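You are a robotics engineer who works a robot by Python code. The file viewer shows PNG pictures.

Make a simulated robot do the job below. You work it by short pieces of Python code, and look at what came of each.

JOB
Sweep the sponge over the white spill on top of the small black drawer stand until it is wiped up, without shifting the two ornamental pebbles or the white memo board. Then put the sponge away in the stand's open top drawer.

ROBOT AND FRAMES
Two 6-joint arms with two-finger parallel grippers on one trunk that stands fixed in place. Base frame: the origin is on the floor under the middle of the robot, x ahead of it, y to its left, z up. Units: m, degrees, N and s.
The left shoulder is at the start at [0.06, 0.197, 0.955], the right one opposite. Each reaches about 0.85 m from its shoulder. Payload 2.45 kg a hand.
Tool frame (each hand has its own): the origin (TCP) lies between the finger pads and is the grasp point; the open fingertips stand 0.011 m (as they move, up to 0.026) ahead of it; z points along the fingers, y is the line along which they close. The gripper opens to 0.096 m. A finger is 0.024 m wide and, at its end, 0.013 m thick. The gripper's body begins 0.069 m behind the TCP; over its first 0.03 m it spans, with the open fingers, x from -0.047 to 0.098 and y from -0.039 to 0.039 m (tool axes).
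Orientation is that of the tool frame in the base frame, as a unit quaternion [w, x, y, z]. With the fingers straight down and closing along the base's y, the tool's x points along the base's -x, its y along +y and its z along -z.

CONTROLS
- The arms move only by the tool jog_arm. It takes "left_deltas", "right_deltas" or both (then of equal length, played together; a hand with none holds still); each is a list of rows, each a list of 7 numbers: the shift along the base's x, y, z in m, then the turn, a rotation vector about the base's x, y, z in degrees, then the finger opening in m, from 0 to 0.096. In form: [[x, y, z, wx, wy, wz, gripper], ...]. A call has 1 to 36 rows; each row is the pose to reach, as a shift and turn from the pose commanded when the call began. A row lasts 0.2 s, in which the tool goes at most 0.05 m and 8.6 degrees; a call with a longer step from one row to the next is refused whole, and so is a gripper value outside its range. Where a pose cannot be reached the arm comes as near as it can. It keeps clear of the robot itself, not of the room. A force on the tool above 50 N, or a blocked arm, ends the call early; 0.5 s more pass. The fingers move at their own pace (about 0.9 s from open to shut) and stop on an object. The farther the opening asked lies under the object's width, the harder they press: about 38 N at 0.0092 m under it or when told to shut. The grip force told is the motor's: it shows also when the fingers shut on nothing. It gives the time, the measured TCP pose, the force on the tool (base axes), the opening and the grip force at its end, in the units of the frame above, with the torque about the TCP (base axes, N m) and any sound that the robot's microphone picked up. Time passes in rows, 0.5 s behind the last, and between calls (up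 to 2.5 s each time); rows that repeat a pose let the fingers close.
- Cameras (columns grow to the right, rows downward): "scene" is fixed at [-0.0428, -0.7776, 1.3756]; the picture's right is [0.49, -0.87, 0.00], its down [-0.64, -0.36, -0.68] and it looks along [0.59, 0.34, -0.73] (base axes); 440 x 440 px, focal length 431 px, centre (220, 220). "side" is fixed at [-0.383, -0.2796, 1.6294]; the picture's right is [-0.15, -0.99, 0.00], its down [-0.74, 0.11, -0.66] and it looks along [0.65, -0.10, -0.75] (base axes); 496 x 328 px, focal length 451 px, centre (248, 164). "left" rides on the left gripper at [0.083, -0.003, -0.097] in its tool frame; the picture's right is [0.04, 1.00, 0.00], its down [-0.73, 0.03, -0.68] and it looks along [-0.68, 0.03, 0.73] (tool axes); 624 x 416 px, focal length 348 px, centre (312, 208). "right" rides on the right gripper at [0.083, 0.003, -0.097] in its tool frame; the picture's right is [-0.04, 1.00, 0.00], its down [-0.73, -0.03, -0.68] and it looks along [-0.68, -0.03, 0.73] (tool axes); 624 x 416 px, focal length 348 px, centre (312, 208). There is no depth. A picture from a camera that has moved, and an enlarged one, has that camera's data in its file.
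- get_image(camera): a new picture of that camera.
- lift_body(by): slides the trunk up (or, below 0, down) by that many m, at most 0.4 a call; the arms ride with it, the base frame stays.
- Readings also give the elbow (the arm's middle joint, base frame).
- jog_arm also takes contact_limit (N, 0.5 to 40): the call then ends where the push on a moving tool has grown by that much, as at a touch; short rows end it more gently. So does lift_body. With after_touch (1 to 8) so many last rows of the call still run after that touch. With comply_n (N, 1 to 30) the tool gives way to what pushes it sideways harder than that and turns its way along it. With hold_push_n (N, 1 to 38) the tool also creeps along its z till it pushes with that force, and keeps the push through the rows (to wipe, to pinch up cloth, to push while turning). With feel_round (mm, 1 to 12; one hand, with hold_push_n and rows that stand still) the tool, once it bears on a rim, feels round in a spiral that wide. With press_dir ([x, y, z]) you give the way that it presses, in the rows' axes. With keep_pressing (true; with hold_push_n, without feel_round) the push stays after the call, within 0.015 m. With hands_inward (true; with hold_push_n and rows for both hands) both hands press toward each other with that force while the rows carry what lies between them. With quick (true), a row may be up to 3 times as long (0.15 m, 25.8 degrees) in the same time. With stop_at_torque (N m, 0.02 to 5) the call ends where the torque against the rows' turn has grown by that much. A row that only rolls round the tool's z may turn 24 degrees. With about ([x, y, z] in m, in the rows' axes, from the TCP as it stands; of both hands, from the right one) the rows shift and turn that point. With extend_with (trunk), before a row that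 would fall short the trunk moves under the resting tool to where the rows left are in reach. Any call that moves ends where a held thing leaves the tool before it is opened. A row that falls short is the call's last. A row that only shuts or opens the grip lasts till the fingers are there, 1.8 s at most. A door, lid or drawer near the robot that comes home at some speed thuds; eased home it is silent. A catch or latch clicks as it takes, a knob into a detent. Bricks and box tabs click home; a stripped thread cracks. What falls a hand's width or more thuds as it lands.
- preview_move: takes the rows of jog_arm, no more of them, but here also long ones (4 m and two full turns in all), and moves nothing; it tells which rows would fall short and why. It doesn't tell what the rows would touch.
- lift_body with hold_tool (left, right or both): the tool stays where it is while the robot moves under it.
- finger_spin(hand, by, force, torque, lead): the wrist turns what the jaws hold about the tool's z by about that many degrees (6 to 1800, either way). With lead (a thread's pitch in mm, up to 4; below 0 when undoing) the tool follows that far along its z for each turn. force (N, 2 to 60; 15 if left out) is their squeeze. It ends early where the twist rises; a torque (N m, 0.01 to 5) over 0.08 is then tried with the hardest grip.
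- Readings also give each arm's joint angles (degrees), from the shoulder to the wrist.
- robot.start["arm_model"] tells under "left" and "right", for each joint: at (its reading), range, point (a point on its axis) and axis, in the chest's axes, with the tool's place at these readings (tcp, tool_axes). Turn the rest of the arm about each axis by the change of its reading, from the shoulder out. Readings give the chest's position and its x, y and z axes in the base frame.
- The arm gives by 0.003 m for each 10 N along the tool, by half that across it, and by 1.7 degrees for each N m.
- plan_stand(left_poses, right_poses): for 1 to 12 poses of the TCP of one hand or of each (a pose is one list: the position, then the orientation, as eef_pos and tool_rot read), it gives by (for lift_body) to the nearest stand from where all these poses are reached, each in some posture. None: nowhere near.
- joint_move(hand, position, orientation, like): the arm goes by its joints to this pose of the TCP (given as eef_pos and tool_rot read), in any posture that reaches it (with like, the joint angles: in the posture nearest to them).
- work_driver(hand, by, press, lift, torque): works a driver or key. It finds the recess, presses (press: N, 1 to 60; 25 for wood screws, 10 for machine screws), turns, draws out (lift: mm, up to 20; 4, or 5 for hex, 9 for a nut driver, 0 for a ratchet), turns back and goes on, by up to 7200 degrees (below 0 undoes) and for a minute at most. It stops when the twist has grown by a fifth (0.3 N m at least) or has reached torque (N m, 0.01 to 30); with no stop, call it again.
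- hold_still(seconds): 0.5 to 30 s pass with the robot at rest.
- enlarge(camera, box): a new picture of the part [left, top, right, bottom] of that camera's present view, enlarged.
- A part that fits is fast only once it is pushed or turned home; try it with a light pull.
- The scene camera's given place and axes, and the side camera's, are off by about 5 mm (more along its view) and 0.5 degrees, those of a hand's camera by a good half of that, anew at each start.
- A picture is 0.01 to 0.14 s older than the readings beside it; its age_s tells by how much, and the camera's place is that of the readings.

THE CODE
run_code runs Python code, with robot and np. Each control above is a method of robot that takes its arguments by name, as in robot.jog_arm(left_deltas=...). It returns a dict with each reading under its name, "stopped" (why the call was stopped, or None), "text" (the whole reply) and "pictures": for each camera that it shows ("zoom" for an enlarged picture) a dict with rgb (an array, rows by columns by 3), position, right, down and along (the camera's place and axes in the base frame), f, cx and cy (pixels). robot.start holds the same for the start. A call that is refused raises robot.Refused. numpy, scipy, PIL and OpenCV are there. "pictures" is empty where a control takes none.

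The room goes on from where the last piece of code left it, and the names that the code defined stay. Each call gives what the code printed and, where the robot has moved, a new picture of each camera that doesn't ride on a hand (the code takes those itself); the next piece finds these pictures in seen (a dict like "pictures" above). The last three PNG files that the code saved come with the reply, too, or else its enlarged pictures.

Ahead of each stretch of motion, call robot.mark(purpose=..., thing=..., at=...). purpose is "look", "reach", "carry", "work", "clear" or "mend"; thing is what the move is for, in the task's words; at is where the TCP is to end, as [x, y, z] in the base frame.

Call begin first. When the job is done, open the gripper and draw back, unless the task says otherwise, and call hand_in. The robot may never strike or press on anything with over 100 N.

Request:
begin()

```text
The code runs in /workdir/runs/start0.
time_s: 0.0
left_eef_pos: [0.5238, -0.0111, 0.8727]
left_tool_rot: [0.0, -0.001, 1.0, 0.001]
left_ft_force: [-0.1, 0.0, 0.1]
left_ft_torque: [0.01, 0.01, 0.0]
left_width: 0.0959
left_grip_force: 0.1
left_joint angles: [-27.8, 47.8, 0.0, 78.0, -19.5, 65.1, 37.8]
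left_elbow: [0.3006, 0.1457, 1.1847]
right_eef_pos: [0.3442, -0.3576, 0.9481]
right_tool_rot: [0.0, 0.0, 1.0, 0.0]
right_ft_force: [0.1, -0.1, 0.0]
right_ft_torque: [-0.01, -0.01, 0.0]
right_width: 0.0959
right_grip_force: 0.1
right_joint angles: [15.0, -3.1, 0.0, 115.9, -21.7, 63.5, -5.9]
right_elbow: [0.0774, -0.3148, 1.2672]
trunk travel left (down, up): [-0.43, 0.16]
chest position: [0.0012, -0.0007, 0.9536]
chest axes: [[1.0, 0.0002, -0.0005], [-0.0002, 1.0, 0.0], [0.0005, 0.0, 1.0]]
at 0 s; pictures: scene, side
```

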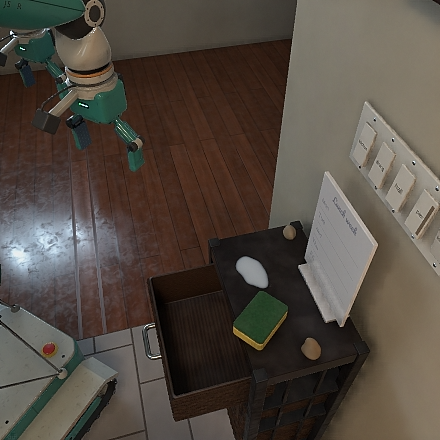

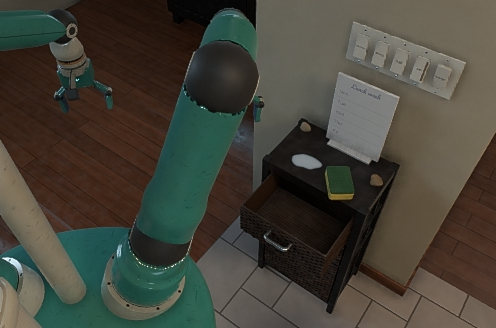

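```python
import numpy as np
from PIL import Image
print(robot.start.keys())
for c,p in robot.start['pictures'].items():
    print(c,{k:v for k,v in p.items() if k!='rgb'})
a=robot.enlarge(camera='scene',box=[130,190,390,440])
b=robot.enlarge(camera='side',box=[230,100,420,270])
print(a['text'])
print({k:v for k,v in a['pictures']['zoom'].items() if k!='rgb'}, a['pictures']['zoom']['rgb'].shape)
print(robot.start['arm_model'])
```

```text
dict_keys(['stopped', 'text', 'time_s', 'left_eef_pos', 'left_tool_rot', 'left_ft_force', 'left_ft_torque', 'left_width', 'left_grip_force', 'left_joint angles', 'left_elbow', 'right_eef_pos', 'right_tool_rot', 'right_ft_force', 'right_ft_torque', 'right_width', 'right_grip_force', 'right_joint angles', 'right_elbow', 'trunk travel left (down, up)', 'chest position', 'chest axes', 'pictures', 'arm_model'])
scene {'position': array([-0.0428, -0.7776,  1.3756]), 'right': array([ 0.4949, -0.8689,  0.    ]), 'down': array([-0.6386, -0.3637, -0.6782]), 'along': array([ 0.5893,  0.3357, -0.7349]), 'f': 430.9, 'cx': 220.0, 'cy': 220.0, 'age_s': 0.091}
right {'position': array([ 0.2614, -0.354 ,  1.0462]), 'right': array([ 3.870e-02,  9.992e-01, -6.000e-04]), 'down': array([ 0.7331, -0.028 ,  0.6795]), 'along': array([ 0.679 , -0.0269, -0.7337]), 'f': 347.7, 'cx': 312.0, 'cy': 208.0, 'age_s': 0.025}
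left {'position': array([ 0.4413, -0.0139,  0.9697]), 'right': array([-0.0423,  0.9991, -0.0018]), 'down': array([0.735 , 0.0324, 0.6773]), 'along': array([ 0.6767,  0.0274, -0.7357]), 'f': 347.7, 'cx': 312.0, 'cy': 208.0, 'age_s': 0.026}
side {'position': array([-0.383 , -0.2796,  1.6294]), 'right': array([-0.1454, -0.9894,  0.    ]), 'down': array([-0.745 ,  0.1095, -0.658 ]), 'along': array([ 0.651 , -0.0957, -0.753 ]), 'f': 450.6, 'cx': 248.0, 'cy': 164.0, 'age_s': 0.094}
1.69 times; it has an f, cx and cy of its own
{'position': array([-0.0428, -0.7776,  1.3756]), 'right': array([ 0.4949, -0.8689,  0.    ]), 'down': array([-0.6386, -0.3637, -0.6782]), 'along': array([ 0.5893,  0.3357, -0.7349]), 'f': 729.2, 'cx': 152.3, 'cy': 67.7, 'age_s': 0.091} (440, 440, 3)
{'left': {'at': [-27.79, 47.84, 0.0, 78.04, -19.54, 65.08, 37.79], 'range': [[-129.0, 129.0], [-84.0, 118.0], [0.0, 0.0], [2.0, 147.0], [-164.0, 164.0], [-115.0, 115.0], [-172.0, 172.0]], 'point': [[0.0596, 0.143, -0.147], [0.0595, 0.1972, 0.0015], [0.1253, 0.1877, 0.0768], [0.3, 0.1462, 0.2315], [0.3838, 0.0962, 0.2235], [0.5229, -0.0116, 0.1419], [0.5229, -0.0116, 0.0719]], 'axis': [[-0.0005, 0.3429, 0.9394], [0.4663, 0.831, -0.3031], [0.0, 0.0, 0.0], [0.4663, 0.831, -0.3031], [-0.7171, 0.5558, 0.4206], [0.6128, 0.7903, 0.0003], [-0.0008, 0.0002, 1.0]], 'slides': [False, False, False, False, False, False, False], 'tcp': [0.5231, -0.0116, -0.0797], 'tool_axes': [[-1.0, -0.0001, -0.0008], [-0.0001, 1.0, -0.0002], [0.0008, -0.0002, -1.0]]}, 'right': {'at': [15.02, -3.11, 0.0, 115.93, -21.72, 63.5, -5.88], 'range': [[-129.0, 129.0], [-84.0, 118.0], [0.0, 0.0], [2.0, 147.0], [-164.0, 164.0], [-115.0, 115.0], [-172.0, 172.0]], 'point': [[0.0596, -0.1429, -0.147], [0.0595, -0.1972, 0.0015], [0.0542, -0.2302, 0.0962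], [0.076, -0.3167, 0.3159], [0.1705, -0.3396, 0.3047], [0.3432, -0.3573, 0.2182], [0.3433, -0.3573, 0.1482]], 'axis': [[0.0005, 0.3429, -0.9394], [0.259, 0.9073, 0.3313], [0.0, 0.0, 0.0], [0.259, 0.9073, 0.3313], [0.8905, -0.0914, -0.4458], [0.1021, 0.9948, 0.0], [0.0005, -0.0001, -1.0]], 'slides': [False, False, False, False, False, False, False], 'tcp': [0.3433, -0.3573, -0.0034], 'tool_axes': [[-1.0, -0.0003, -0.0005], [-0.0003, 1.0, -0.0001], [0.0005, -0.0001, -1.0]]}}
at 0 s; pictures: 002_zoom.png, 003_zoom.png
```

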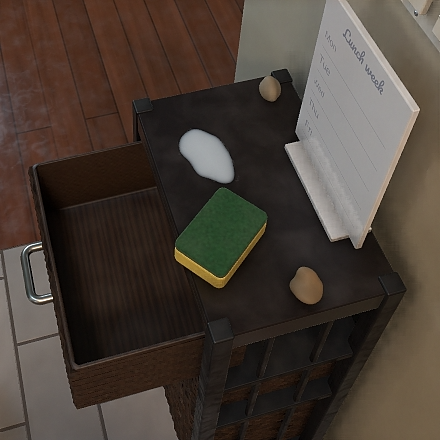

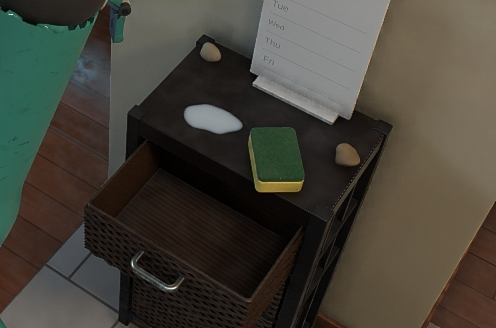

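```python
Z={}
def zoom(cam,box,name,scale=2):
    p=robot.enlarge(camera=cam,box=box)['pictures']['zoom']
    im=Image.fromarray(p['rgb'])
    im=im.resize((im.width*scale,im.height*scale),Image.BICUBIC); im.save(name+'.png')
    q=dict(p); q['rgb']=np.array(im); q['f']=p['f']*scale; q['cx']=p['cx']*scale; q['cy']=p['cy']*scale
    Z[name]=q
    print(name,q['rgb'].shape,q['f'],q['cx'],q['cy'])
    return q
zoom('scene',[215,245,335,365],'sc1')
zoom('side',[280,142,394,218],'sd1')
p=robot.get_image(camera='right')['pictures']['right']; Z['r0']=p
Image.fromarray(p['rgb']).save('r0.png')
```

```text
sc1 (880, 880, 3) 3159.8 36.6 -183.4
sd1 (656, 992, 3) 3889.2 -272.2 189.8
at 0 s; pictures: sc1.png, sd1.png, r0.png
```

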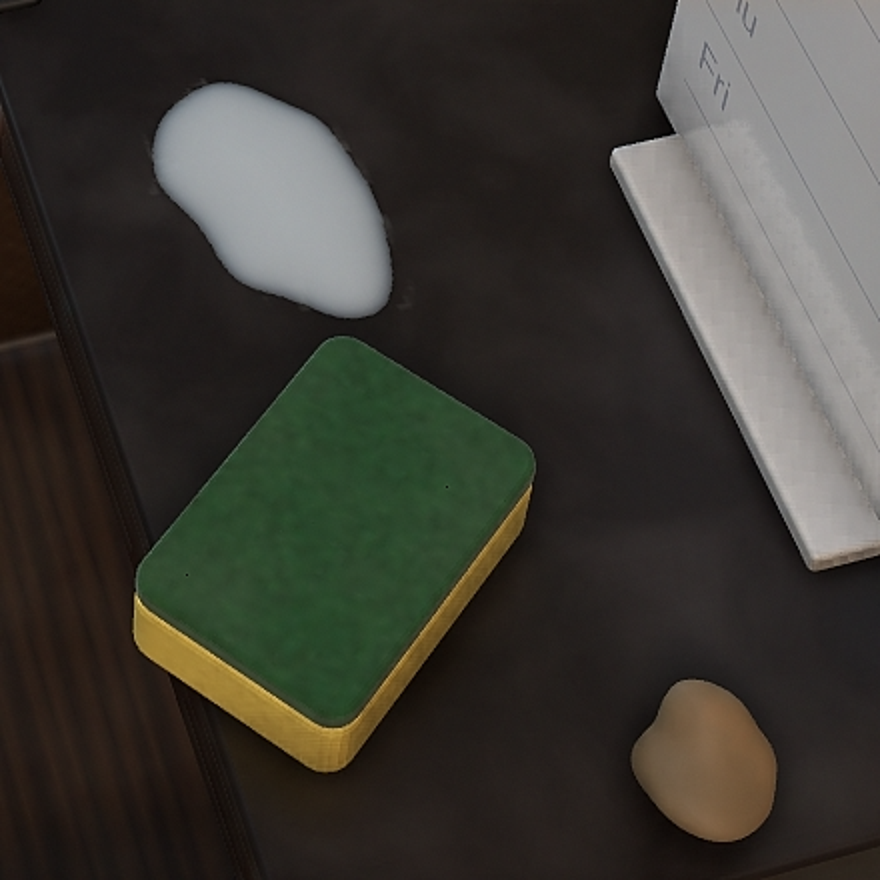

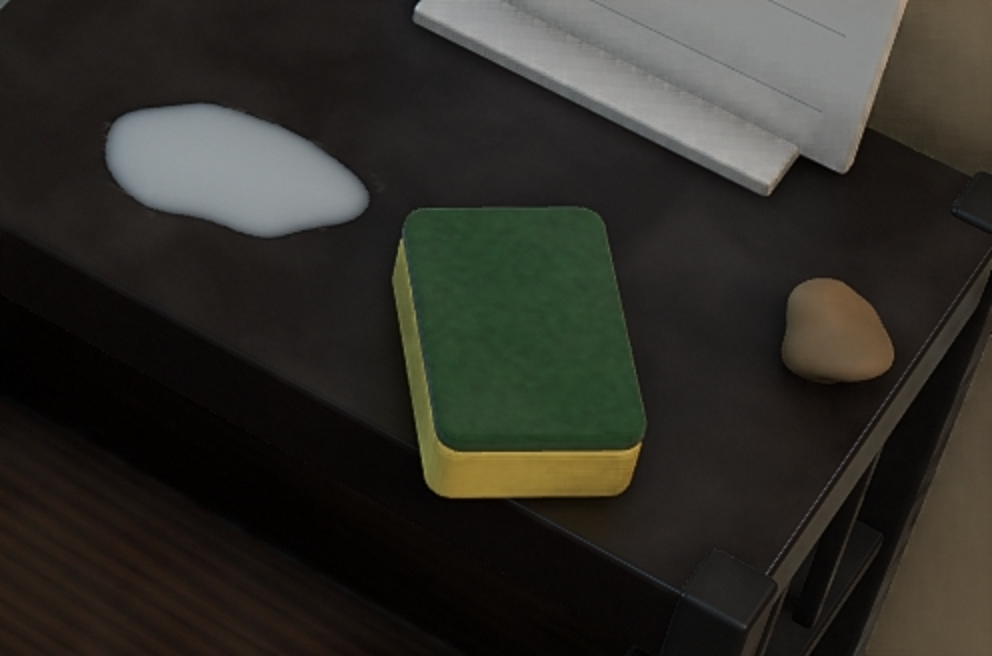

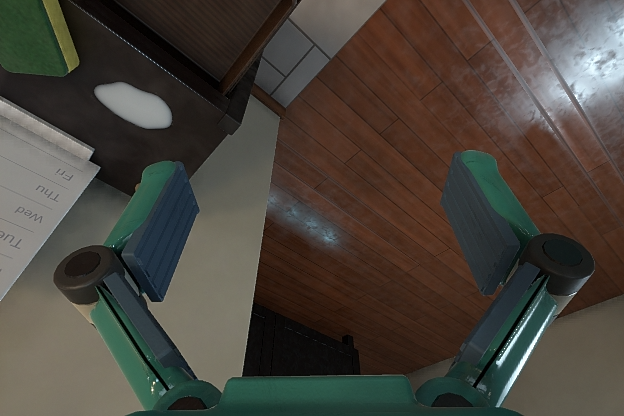

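```python
def ray(p,uv):
    d=p['along']+p['right']*(uv[0]-p['cx'])/p['f']+p['down']*(uv[1]-p['cy'])/p['f']
    return np.array(p['position']),d/np.linalg.norm(d)
def tri(*obs):
    A=np.zeros((3,3));b=np.zeros(3);rs=[]
    for n,uv in obs:
        o,d=ray(Z[n],uv);M=np.eye(3)-np.outer(d,d);A+=M;b+=M@o;rs.append((o,M))
    x=np.linalg.solve(A,b)
    return x.round(4),[round(float(np.linalg.norm(M@(x-o))),4) for o,M in rs]
def onz(n,uv,z):
    o,d=ray(Z[n] if isinstance(n,str) else n,uv);return (o+d*(z-o[2])/d[2]).round(4)
def proj(p,x):
    if isinstance(p,str):p=Z[p]
    v=np.array(x)-p['position'];z=v@p['along']
    return np.array([p['cx']+p['f']*(v@p['right'])/z,p['cy']+p['f']*(v@p['down'])/z])
print('sponge corners')
for a,b in [((341,333),(408,209)),((539,459),(599,207)),((338,724),(649,444)),((131,583),(441,444))]:
    print(tri(('sc1',a),('sd1',b)))
print('bottom corner',tri(('sc1',(330,773)),('sd1',(627,494))))
print('board base', tri(('sc1',(612,152)),('sd1',(415,10)),('r0',(94,150))), tri(('sc1',(814,562)),('sd1',(768,186))))
import cv2
def spill(n,seed):
    im=Z[n]['rgb'].astype(int);m=(im.min(2)>95).astype(np.uint8)
    k,l=cv2.connectedComponents(m);mm=l==l[seed[1],seed[0]]
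    ys,xs=np.nonzero(mm);c=cv2.findContours(mm.astype(np.uint8),cv2.RETR_EXTERNAL,cv2.CHAIN_APPROX_NONE)[0][0][:,0]
    return (xs.mean()+.5,ys.mean()+.5),c+.5
s1,c1=spill('sc1',(270,200));s2,c2=spill('sd1',(230,165));s3,c3=spill('r0',(132,105))
print('spill',tri(('sc1',s1),('sd1',s2)),tri(('sc1',s1),('sd1',s2),('r0',s3)),tri(('sc1',s1),('r0',s3)),tri(('sd1',s2),('r0',s3)))
zoom('right',[0,0,270,180],'r1')
zoom('scene',[130,200,380,440],'sc2')
zoom('side',[230,105,420,275],'sd2')
```

```text
sponge corners
(array([ 0.3993, -0.6178,  0.676 ]), [0.0014, 0.0014])
(array([ 0.3889, -0.6783,  0.6784]), [0.0016, 0.0016])
(array([ 0.2976, -0.6662,  0.6762]), [0.0005, 0.0005])
(array([ 0.3088, -0.6042,  0.6723]), [0.0003, 0.0003])
bottom corner (array([ 0.2996, -0.6653,  0.6472]), [0.0, 0.0])
board base (array([ 0.5064, -0.6527,  0.6543]), [0.002, 0.0015, 0.0015]) (array([ 0.4118, -0.748 ,  0.6518]), [0.0012, 0.0012])
spill (array([ 0.4514, -0.5743,  0.6436]), [0.0015, 0.0015]) (array([ 0.4484, -0.5753,  0.6489]), [0.0021, 0.0027, 0.0025]) (array([ 0.4476, -0.5767,  0.6497]), [0.0018, 0.0018]) (array([ 0.4455, -0.5725,  0.6552]), [0.002, 0.002])
r1 (832, 1248, 3) 1607.4 1442.2 961.4
sc2 (880, 880, 3) 1516.8 316.8 105.6
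sd2 (656, 992, 3) 1738.8 198.8 227.6
at 0 s; pictures: r1.png, sc2.png, sd2.png
```

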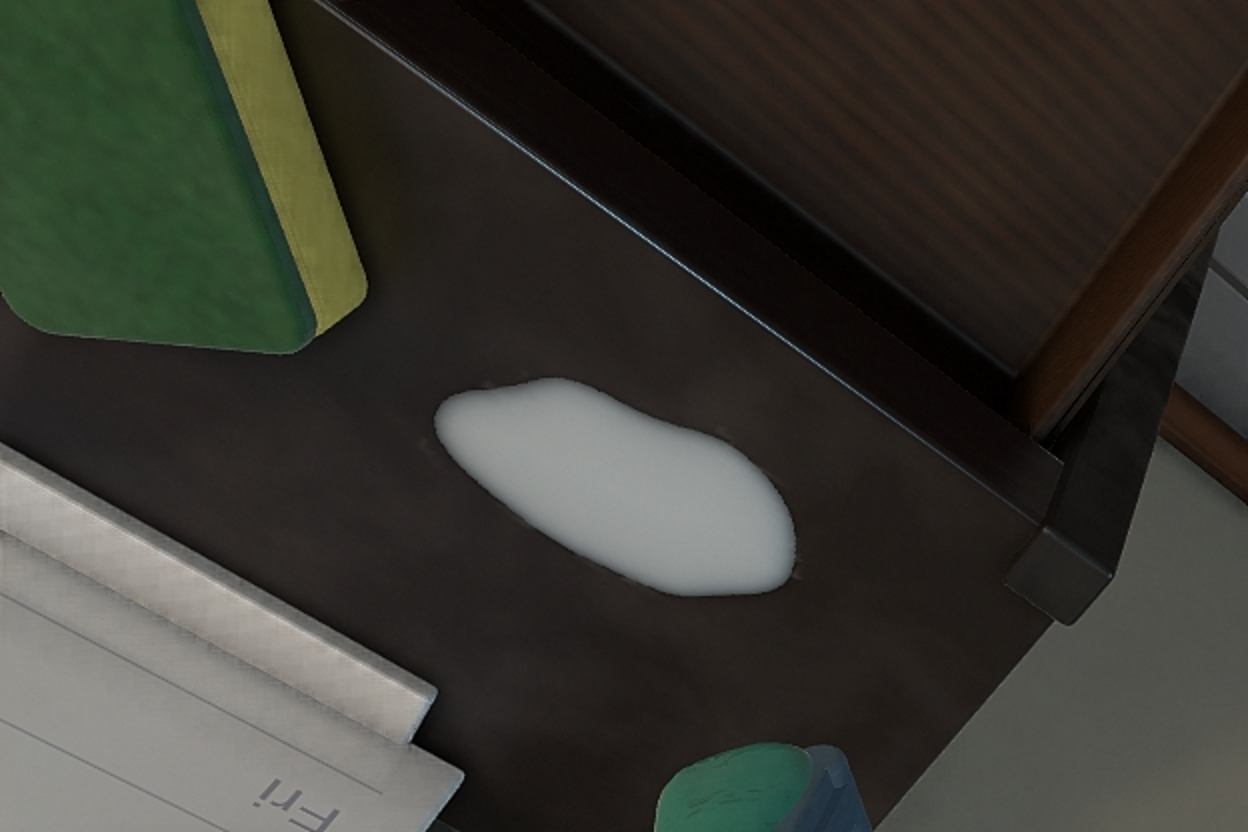

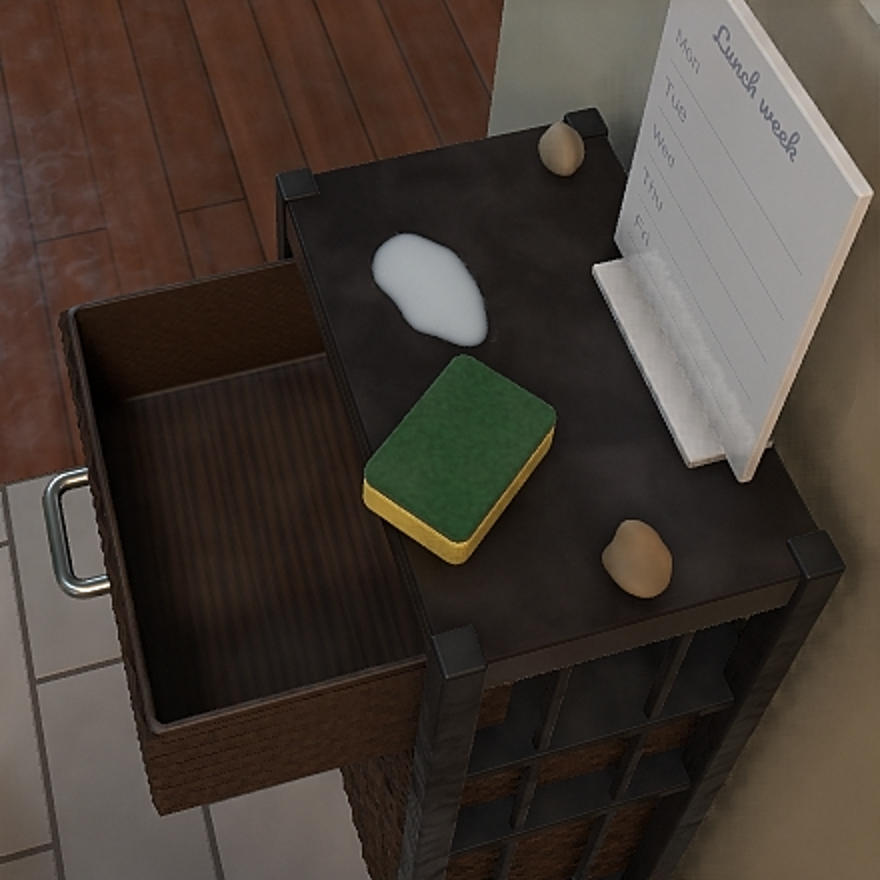

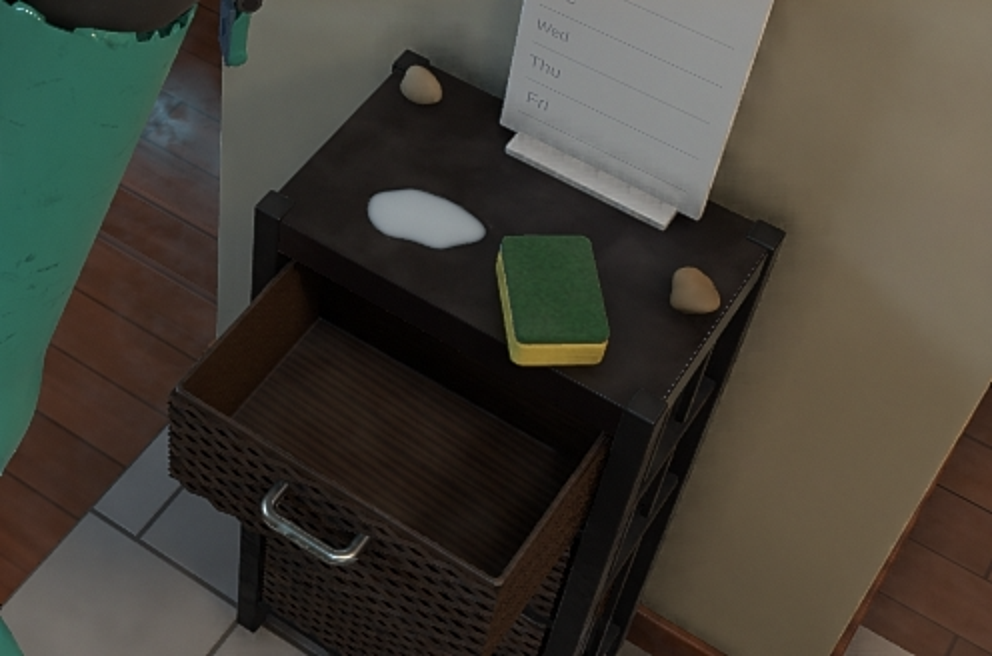

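```python
Z['scene']=robot.start['pictures']['scene'];Z['side']=robot.start['pictures']['side']
print('posts')
for a,b in [((297,183),(275,203)),((586,122),(411,60)),((816,553),(766,235)),((458,650),(645,406))]: print(tri(('sc2',a),('sd2',b)))
print('post FL 3',tri(('sc2',(297,183)),('sd2',(275,203)),('r1',(1058,577))))
print('pebbles',tri(('sc2',(561,149)),('sd2',(421,85))),tri(('sc2',(638,558)),('sd2',(695,290))))
print('drawer front inner top',tri(('sc2',(74,311)),('sd2',(178,389))),tri(('sc2',(160,727)),('sd2',(498,583))))
print('drawer floor far corner?',tri(('sc2',(125,401)),('sd2',(228,420))))
print('board top',tri(('scene',(326,171)),('side',(338,72))),tri(('scene',(378,244)),('side',(399,97))))
print('board bottom',tri(('sc2',(746,481)),('sd2',(699,220))),tri(('sc2',(615,240)),('sd2',(500,122))))
# ortho map
def ortho(n,z,x0=0.12,x1=0.68,y0=-0.88,y1=-0.30,res=0.0007):
    p=Z[n] if isinstance(n,str) else n
    xs=np.arange(x1,x0,-res);ys=np.arange(y1,y0,-res)
    X,Y=np.meshgrid(xs,ys,indexing='ij');P=np.stack([X,Y,np.full_like(X,z)],-1)-p['position']
    d=P@p['along'];u=p['cx']+p['f']*(P@p['right'])/d-.5;v=p['cy']+p['f']*(P@p['down'])/d-.5
    u[d<0]=-1
    im=cv2.remap(p['rgb'],u.astype('f4'),v.astype('f4'),cv2.INTER_LINEAR)
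    im=(255*(im/255.)**0.7).astype('u1')
    for x in np.arange(np.ceil(x0*20)/20,x1,0.05):
        r=int(round((x1-x)/res));cv2.line(im,(0,r),(im.shape[1],r),(90,90,160),1);cv2.putText(im,'%.2f'%x,(2,r-2),0,0.4,(255,255,0))
    for y in np.arange(np.ceil(y0*20)/20,y1,0.05):
        c=int(round((y1-y)/res));cv2.line(im,(c,0),(c,im.shape[0]),(90,90,160),1);cv2.putText(im,'%.2f'%y,(c+2,12),0,0.4,(255,255,0))
    return im
Image.fromarray(ortho('sc2',0.648)).save('o1.png');Image.fromarray(ortho('sd2',0.648)).save('o2.png');Image.fromarray(ortho('r0',0.648)).save('o3.png')
```

```text
posts
(array([ 0.4806, -0.4656,  0.6465]), [0.0017, 0.0017])
(array([ 0.6178, -0.6027,  0.6474]), [0.0023, 0.0023])
(array([ 0.3962, -0.8223,  0.6481]), [0.0003, 0.0003])
(array([ 0.2601, -0.6849,  0.6467]), [0.0003, 0.0003])
post FL 3 (array([ 0.479 , -0.4668,  0.6495]), [0.0021, 0.0022, 0.002])
pebbles (array([ 0.5784, -0.6007,  0.658 ]), [0.0017, 0.0017]) (array([ 0.3402, -0.7445,  0.6645]), [0.0008, 0.0008])
drawer front inner top (array([ 0.3597, -0.3737,  0.5919]), [0.0009, 0.0009]) (array([ 0.1707, -0.564 ,  0.5927]), [0.0003, 0.0003])
drawer floor far corner? (array([ 0.3519, -0.4135,  0.5435]), [0.0083, 0.0083])
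board top (array([ 0.5395, -0.6564,  0.8895]), [0.002, 0.002]) (array([ 0.4198, -0.7795,  0.8906]), [0.0008, 0.0008])
board bottom (array([ 0.4177, -0.7777,  0.6483]), [0.0002, 0.0002]) (array([ 0.5358, -0.6557,  0.6495]), [0.0025, 0.0025])
at 0 s; pictures: o1.png, o2.png, o3.png
```

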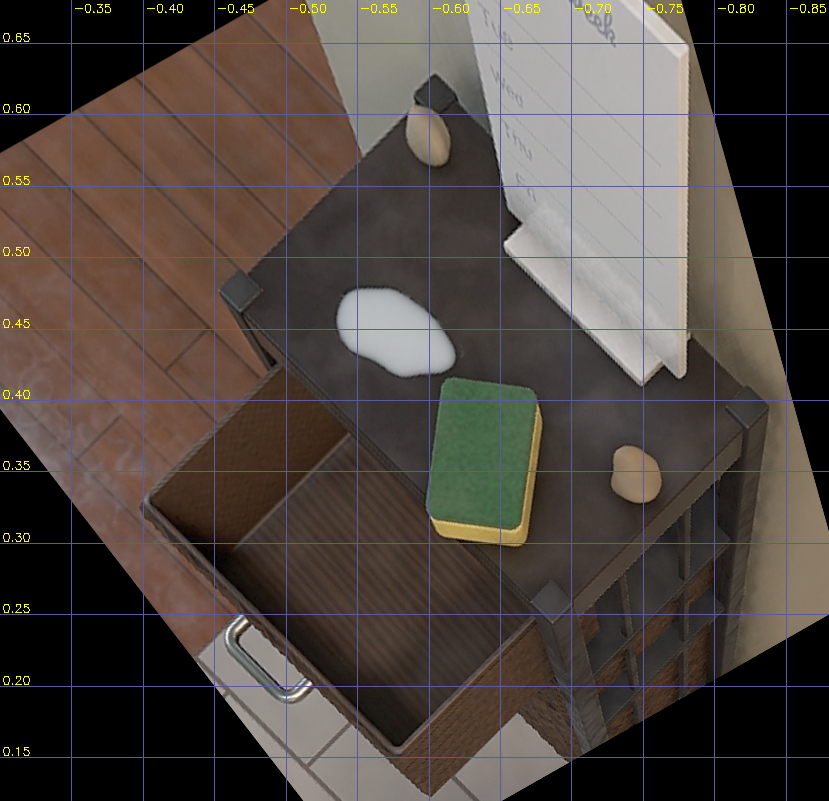

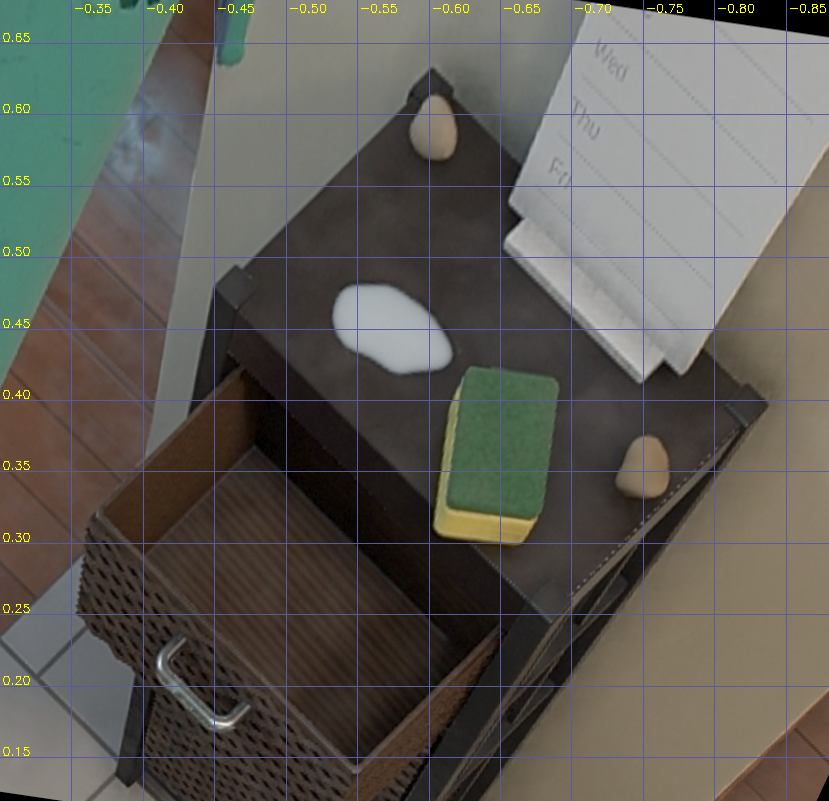

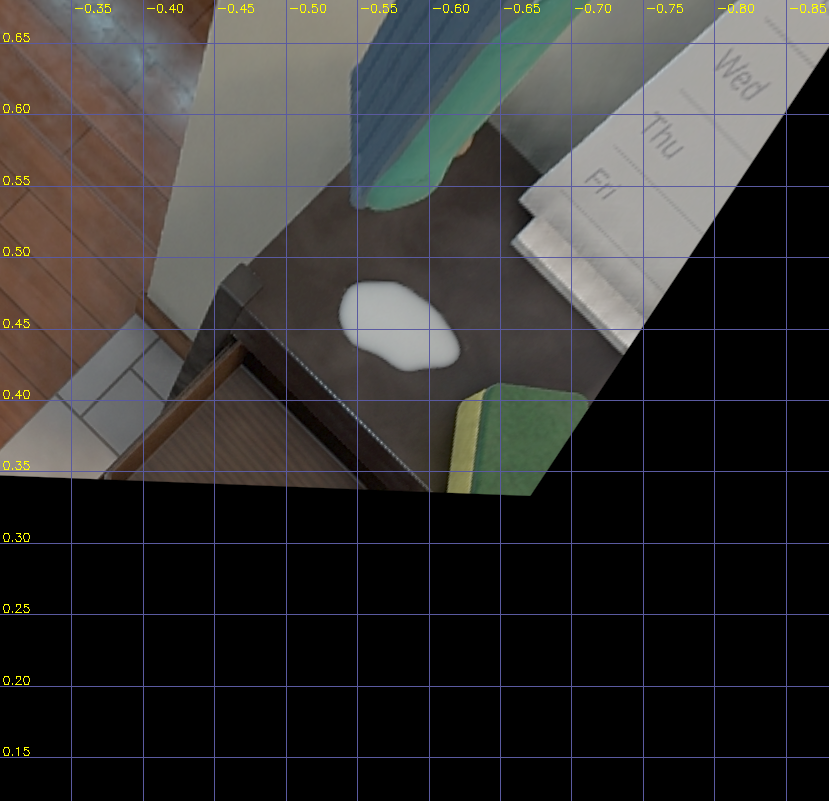

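```python
U=np.array([1,1,0])/2**.5;V=np.array([1,-1,0])/2**.5
def uvz(x):x=np.array(x);return np.array([x@U,x@V,x[2]]).round(4)
def xyz(u,v,z):return u*U+v*V+np.array([0,0,z])
def onpl(n,uv,N,c):
    o,d=ray(Z[n],uv);return o+d*(c-o@N)/(d@N)
for n,uv in [('sc2',(125,401)),('sc2',(325,355)),('sd2',(232,416)),('sd2',(320,318)),('r1',(1020,375)),('r1',(1240,75))]:
    print(n,uvz(onpl(n,uv,U,-0.012)))
print('side rim',[uvz(onz(n,uv,0.592)) for n,uv in [('sc2',(293,262)),('sd2',(293,262)),('sc2',(424,658)),('sd2',(603,435))]])
print('front edge',[uvz(onz(n,uv,0.646)) for n,uv in [('r1',(330,12)),('r1',(1030,522)),('sd1',(520,503)),('sd1',(670,587)),('sc1',(5,95)),('sc1',(255,860))]])
print('drawer outer bottom', tri(('sc2',(161,815)),('sd2',(492,655))), uvz(onpl('sc2',(161,815),V,0.510)),uvz(onpl('sd2',(170,474),V,0.510)))
for n,c in [('sc1',c1),('sd1',c2),('r0',c3)]:
    P=np.array([uvz(onz(n,q,0.648)) for q in c]);print(n,P.min(0),P.max(0))
def green(n,z):
    im=Z[n]['rgb'].astype(int);m=((im[...,1]>im[...,0]*1.25)&(im[...,1]>im[...,2]*1.2)&(im[...,1]>35)).astype('u1')
    m=cv2.morphologyEx(m,cv2.MORPH_OPEN,np.ones((3,3)))
    c=max(cv2.findContours(m,cv2.RETR_EXTERNAL,cv2.CHAIN_APPROX_NONE)[0],key=cv2.contourArea)[:,0]+.5
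    P=np.array([onz(n,q,z)[:2] for q in c]).astype('f4')
    return cv2.minAreaRect(P*1000)
print(green('sc1',0.674),green('sd1',0.674))
from scipy.spatial.transform import Rotation as R
R0=R.from_quat([0,1,0,0])
def quat(yaw):
    q=(R.from_euler('z',yaw,degrees=True)*R0).as_quat();return [q[3],*q[:3]]
print(robot.plan_stand(right_poses=[[0.349,-0.642,0.675,*quat(-8.5)],[*xyz(-0.03,0.73,0.675),*quat(-45)],[*xyz(-0.17,0.73,0.675),*quat(-45)],[*xyz(-0.14,0.59,0.52),*quat(-45)]])['text'])
zoom('scene',[20,50,170,200],'g1')
```

```text
sc2 [-0.012   0.5398  0.4792]
sc2 [-0.012   0.6813  0.4787]
sd2 [-0.012   0.5852  0.4844]
sd2 [-0.012   0.7109  0.4825]
r1 [-0.012   0.7328  0.4391]
r1 [-0.012   0.5992  0.4146]
side rim [array([-0.0104,  0.6599,  0.592 ]), array([-0.0077,  0.6696,  0.592 ]), array([-0.279 ,  0.6606,  0.592 ]), array([-0.2782,  0.6689,  0.592 ])]
front edge [array([-0.1858,  0.6648,  0.646 ]), array([-0.006 ,  0.6642,  0.646 ]), array([-0.233 ,  0.6601,  0.646 ]), array([-0.2858,  0.6593,  0.646 ]), array([-0.0344,  0.6597,  0.646 ]), array([-0.2744,  0.6579,  0.646 ])]
drawer outer bottom (array([ 0.1556, -0.5677,  0.5138]), [0.0021, 0.0021]) [-0.2653  0.51    0.4285] [-0.0071  0.51    0.4884]
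sc1 [-0.1351  0.6935  0.648 ] [-0.0485  0.7495  0.648 ]
sd1 [-0.131   0.6937  0.648 ] [-0.0453  0.7491  0.648 ]
r0 [-0.1335  0.6981  0.648 ] [-0.0474  0.7546  0.648 ]
((348.6703186035156, -641.5070190429688), (64.27456665039062, 95.05560302734375), 82.27828979492188) ((350.3996276855469, -641.3665161132812), (65.22396087646484, 98.54202270507812), 82.43592834472656)
by: 0.0
g1 (880, 880, 3) 2527.8 1173.4 997.4
at 0 s; pictures: scene, side, g1.png
```

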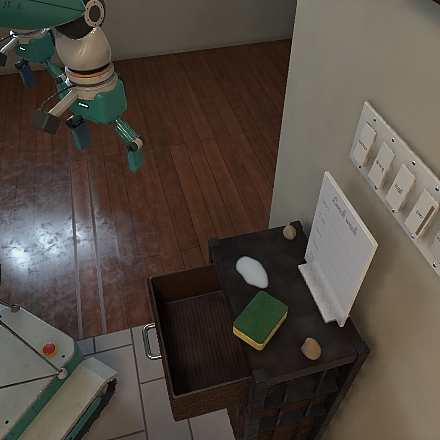

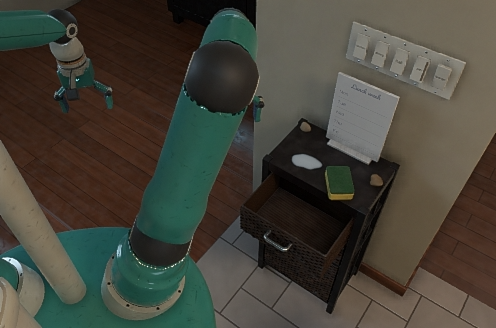

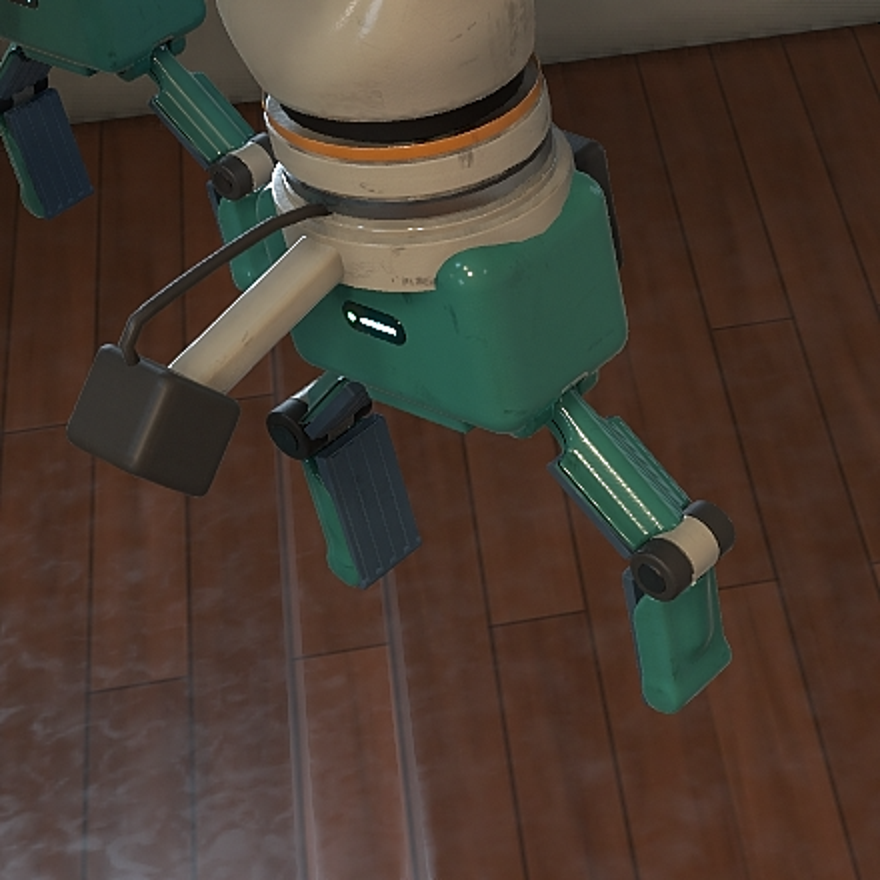

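```python
from scipy.interpolate import PchipInterpolator
cur={'p':np.array(robot.start['right_eef_pos']),'yaw':0.0,'g':0.096}
def path(wps,n,ease=True):
    # wps: list of (xyz,yaw,grip); smooth rows from the current commanded pose
    W=np.array([[*cur['p'],cur['yaw'],cur['g']]]+[[*p,y,g] for p,y,g in wps],float)
    s=np.r_[0,np.cumsum(np.maximum(np.linalg.norm(np.diff(W[:,:3],axis=0),axis=1),np.abs(np.diff(W[:,3]))*0.004)+1e-6)];s/=s[-1]
    t=np.arange(1,n+1)/n
    if ease:t=0.5*t+0.5*(3*t**2-2*t**3)
    Q=PchipInterpolator(s,W)(t)
    return [[*(q[:3]-W[0,:3]).tolist(),0,0,float(q[3]-W[0,3]),float(np.clip(q[4],0,0.096))] for q in Q]
def show(r):
    print({k:r[k] for k in r if k.startswith('right') or k in('stopped','time_s','chest position')})
def go(wps,n,**kw):
    rows=path(wps,n);r=robot.jog_arm(right_deltas=rows,**kw)
    cur['p']=np.array(wps[-1][0],float);cur['yaw']=wps[-1][1];cur['g']=wps[-1][2]
    if r['stopped']:cur['p']=np.array(r['right_eef_pos'])
    print(r['text']);return r
def snap(cam,name):
    p=robot.get_image(camera=cam)['pictures'][cam];Z[name]=p;Image.fromarray(p['rgb']).save(name+'.png');return p
wps=[([0.348,-0.56,0.85],-6,0.096),([0.3495,-0.6415,0.735],-7.6,0.096)]
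print(robot.preview_move(right_deltas=path(wps,11))['text'])
robot.mark(purpose='reach',thing='sponge',at=[0.3495,-0.6415,0.675])
r=go(wps,11)
snap('right','r2')
```

```text
every row is in reach
time_s: 3.4
left_eef_pos: [0.5243, -0.0111, 0.8724]
left_tool_rot: [0.0, -0.001, 1.0, 0.001]
left_ft_force: [0.1, 0.0, 0.2]
left_ft_torque: [-0.01, 0.01, 0.01]
left_width: 0.0959
left_grip_force: 0.1
left_joint angles: [-27.8, 47.9, 0.0, 77.9, -19.5, 65.1, 37.7]
left_elbow: [0.3006, 0.1457, 1.1847]
right_eef_pos: [0.35, -0.6424, 0.737]
right_tool_rot: [0.0, 0.065, 0.998, -0.001]
right_ft_force: [1.0, -0.1, 0.3]
right_ft_torque: [0.0, -0.01, 0.02]
right_width: 0.0959
right_grip_force: 0.0
right_joint angles: [55.1, 37.6, 0.0, 77.1, -15.1, 49.5, -39.3]
right_elbow: [0.1921, -0.4598, 1.1173]
right joints allow a turn about the tool's z of: [210.0, -130.0]
trunk travel left (down, up): [-0.43, 0.16]
chest position: [0.0013, -0.0007, 0.9536]
chest axes: [[1.0, 0.0002, -0.0006], [-0.0002, 1.0, 0.0], [0.0006, 0.0, 1.0]]
at 3 s; pictures: scene, side, r2.png
```

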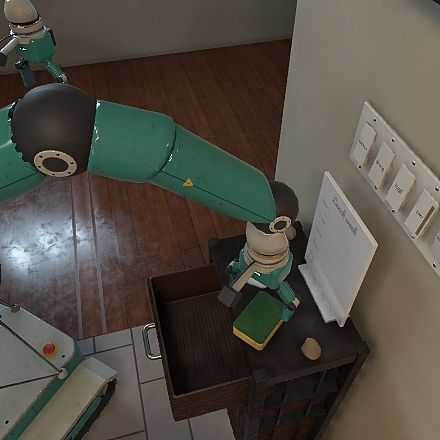

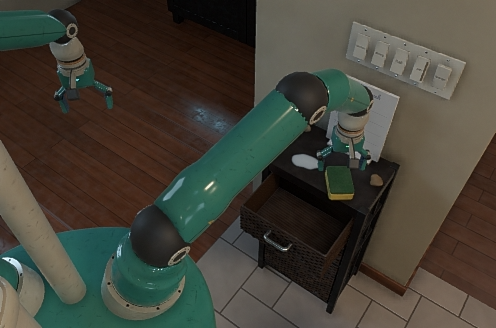

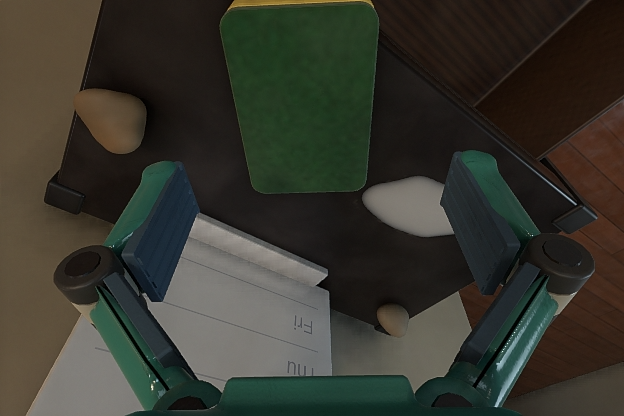

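```python
for z in (0.670,0.674,0.678):print(z,green('r2',z))
print('corner far-left',tri(('r2',(365,190)),('r1',(296,352)),('sc1',(341,335)),('sd1',(408,211))))
print('corner far-right',tri(('r2',(254,190)),('sc1',(535,459)),('sd1',(597,210))))
print('board base',tri(('r2',(327,271)),('r1',(436,692))),tri(('r2',(327,271)),('r1',(436,692)),('sc1',(612,152))))
print('post FL',tri(('r2',(577,219)),('r1',(1058,577))))
print('post BR',tri(('r2',(64,197)),('sc2',(816,553))))
print('spill tip',tri(('r2',(362,197)),('r1',(434,420))))
for z in (0.642,0.646,0.650):
    print(z,[uvz(onz(n,uv,z)) for n,uv in [('r1',(330,12)),('r1',(1030,522)),('r2',(380,38)),('r2',(572,203))]])
print('floor',[uvz(onpl('r2',q,U,-0.012)) for q in [(476,106),(590,0)]])
Image.fromarray(ortho('r2',0.646)).save('o3.png')
zoom('right',[312,0,624,208],'r3')
zoom('scene',[205,235,315,345],'g2')
```

```text
0.67 ((353.5281677246094, -646.425048828125), (68.85118865966797, 101.44832611083984), 82.57682037353516)
0.674 ((351.4222717285156, -646.0093994140625), (67.14429473876953, 98.97589874267578), 82.52436065673828)
0.678 ((349.32281494140625, -645.4943237304688), (65.49185943603516, 96.47249603271484), 82.5821304321289)
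corner far-left (array([ 0.3968, -0.6191,  0.6814]), [0.0014, 0.003, 0.0026, 0.0033])
corner far-right (array([ 0.3853, -0.6784,  0.683 ]), [0.0031, 0.0013, 0.0032])
board base (array([ 0.5102, -0.657 ,  0.6502]), [0.0002, 0.0002]) (array([ 0.5066, -0.6546,  0.6531]), [0.002, 0.0015, 0.002])
post FL (array([ 0.478 , -0.4675,  0.6524]), [0.0007, 0.0007])
post BR (array([ 0.392 , -0.822 ,  0.6549]), [0.0001, 0.0001])
spill tip (array([ 0.4304, -0.6204,  0.6495]), [0.0009, 0.0009])
0.642 [array([-0.187 ,  0.6672,  0.642 ]), array([-0.0054,  0.6665,  0.642 ]), array([-0.1925,  0.6601,  0.642 ]), array([0.002 , 0.6634, 0.642 ])]
0.646 [array([-0.1858,  0.6648,  0.646 ]), array([-0.006 ,  0.6642,  0.646 ]), array([-0.1938,  0.6595,  0.646 ]), array([-0.0033,  0.6628,  0.646 ])]
0.65 [array([-0.1846,  0.6626,  0.65  ]), array([-0.0066,  0.6619,  0.65  ]), array([-0.1951,  0.659 ,  0.65  ]), array([-0.0086,  0.6621,  0.65  ])]
floor [array([-0.012 ,  0.6735,  0.4857]), array([-0.012 ,  0.5523,  0.4835])]
r3 (832, 1248, 3) 1391.0 0.0 832.0
g2 (880, 880, 3) 3447.0 120.0 -120.0
at 3 s; pictures: o3.png, r3.png, g2.png
```

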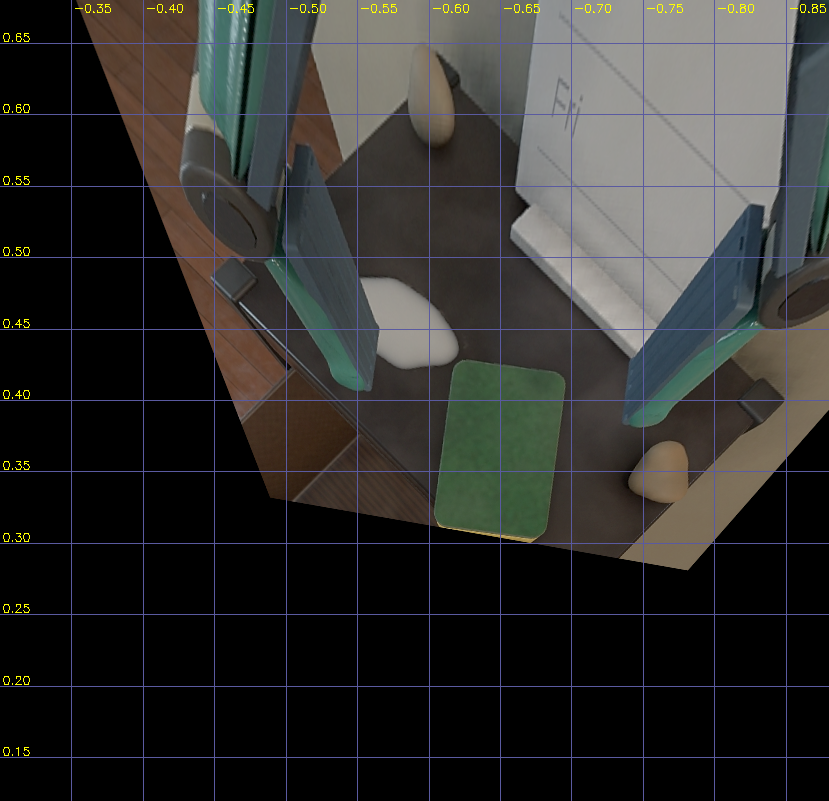

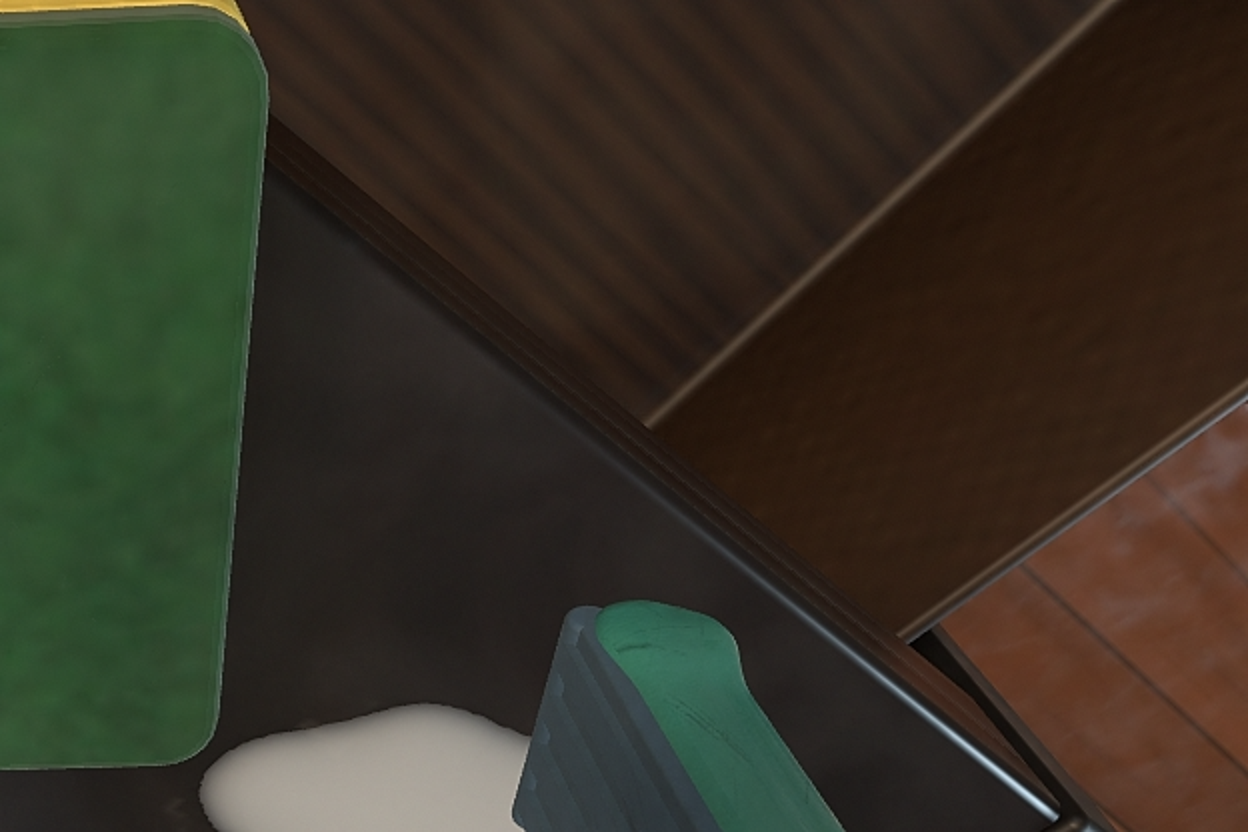

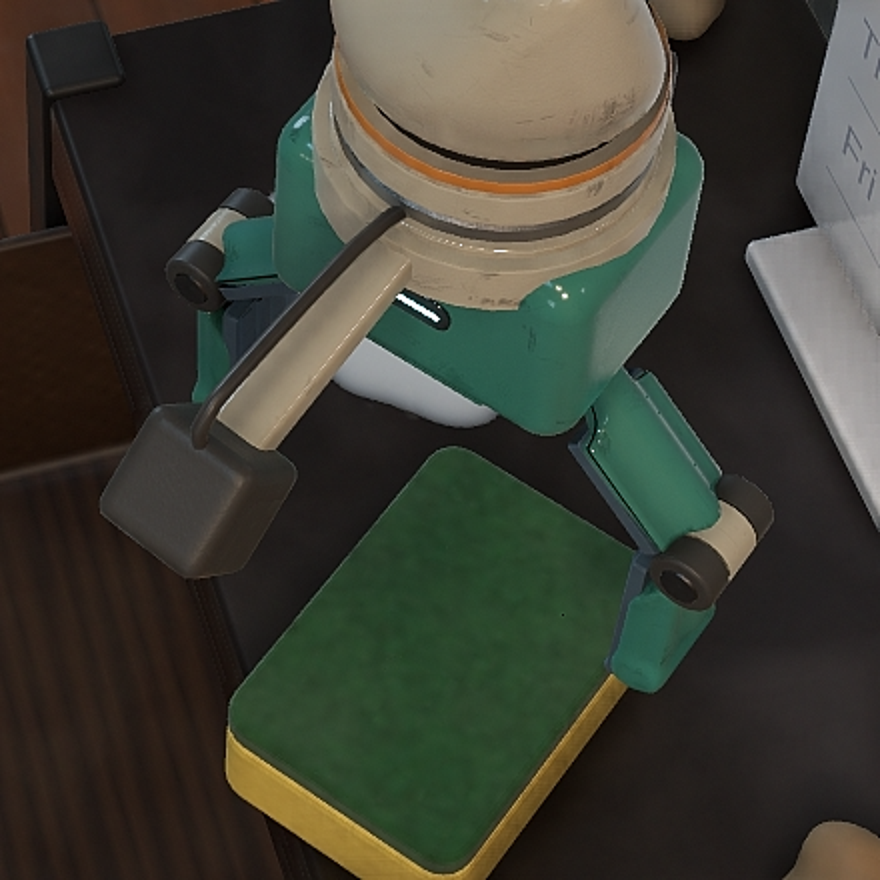

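```python
robot.mark(purpose='reach',thing='sponge',at=[0.349,-0.6435,0.677])
rows=path([([0.349,-0.6435,0.677],-7.5,0.086)],5)
rows+= [rows[-1][:6]+[0.056]]
r=robot.jog_arm(right_deltas=rows);cur.update(p=np.array([0.349,-0.6435,0.677]),yaw=-7.5,g=0.056);show(r)
snap('right','r4');zoom('scene',[215,270,325,380],'g3');zoom('side',[290,145,390,212],'g4')
```

```text
{'stopped': None, 'time_s': 5.8, 'right_eef_pos': [0.3484, -0.6437, 0.6795], 'right_tool_rot': [-0.002, 0.066, 0.998, -0.001], 'right_ft_force': [-0.3, -0.1, 2.6], 'right_ft_torque': [-0.05, 0.0, 0.0], 'right_width': 0.0568, 'right_grip_force': 4.4, 'right_joint angles': [56.6, 44.2, 0.0, 75.6, -16.1, 44.3, -38.9], 'right_elbow': [0.2031, -0.4776, 1.0803], "right joints allow a turn about the tool's z of": [210.0, -130.0], 'chest position': [0.0012, -0.0006, 0.9537]}
g3 (880, 880, 3) 3447.0 40.0 -400.0
g4 (656, 992, 3) 4411.8 -404.8 186.0
at 6 s; pictures: scene, side, r4.png, g3.png, g4.png
```

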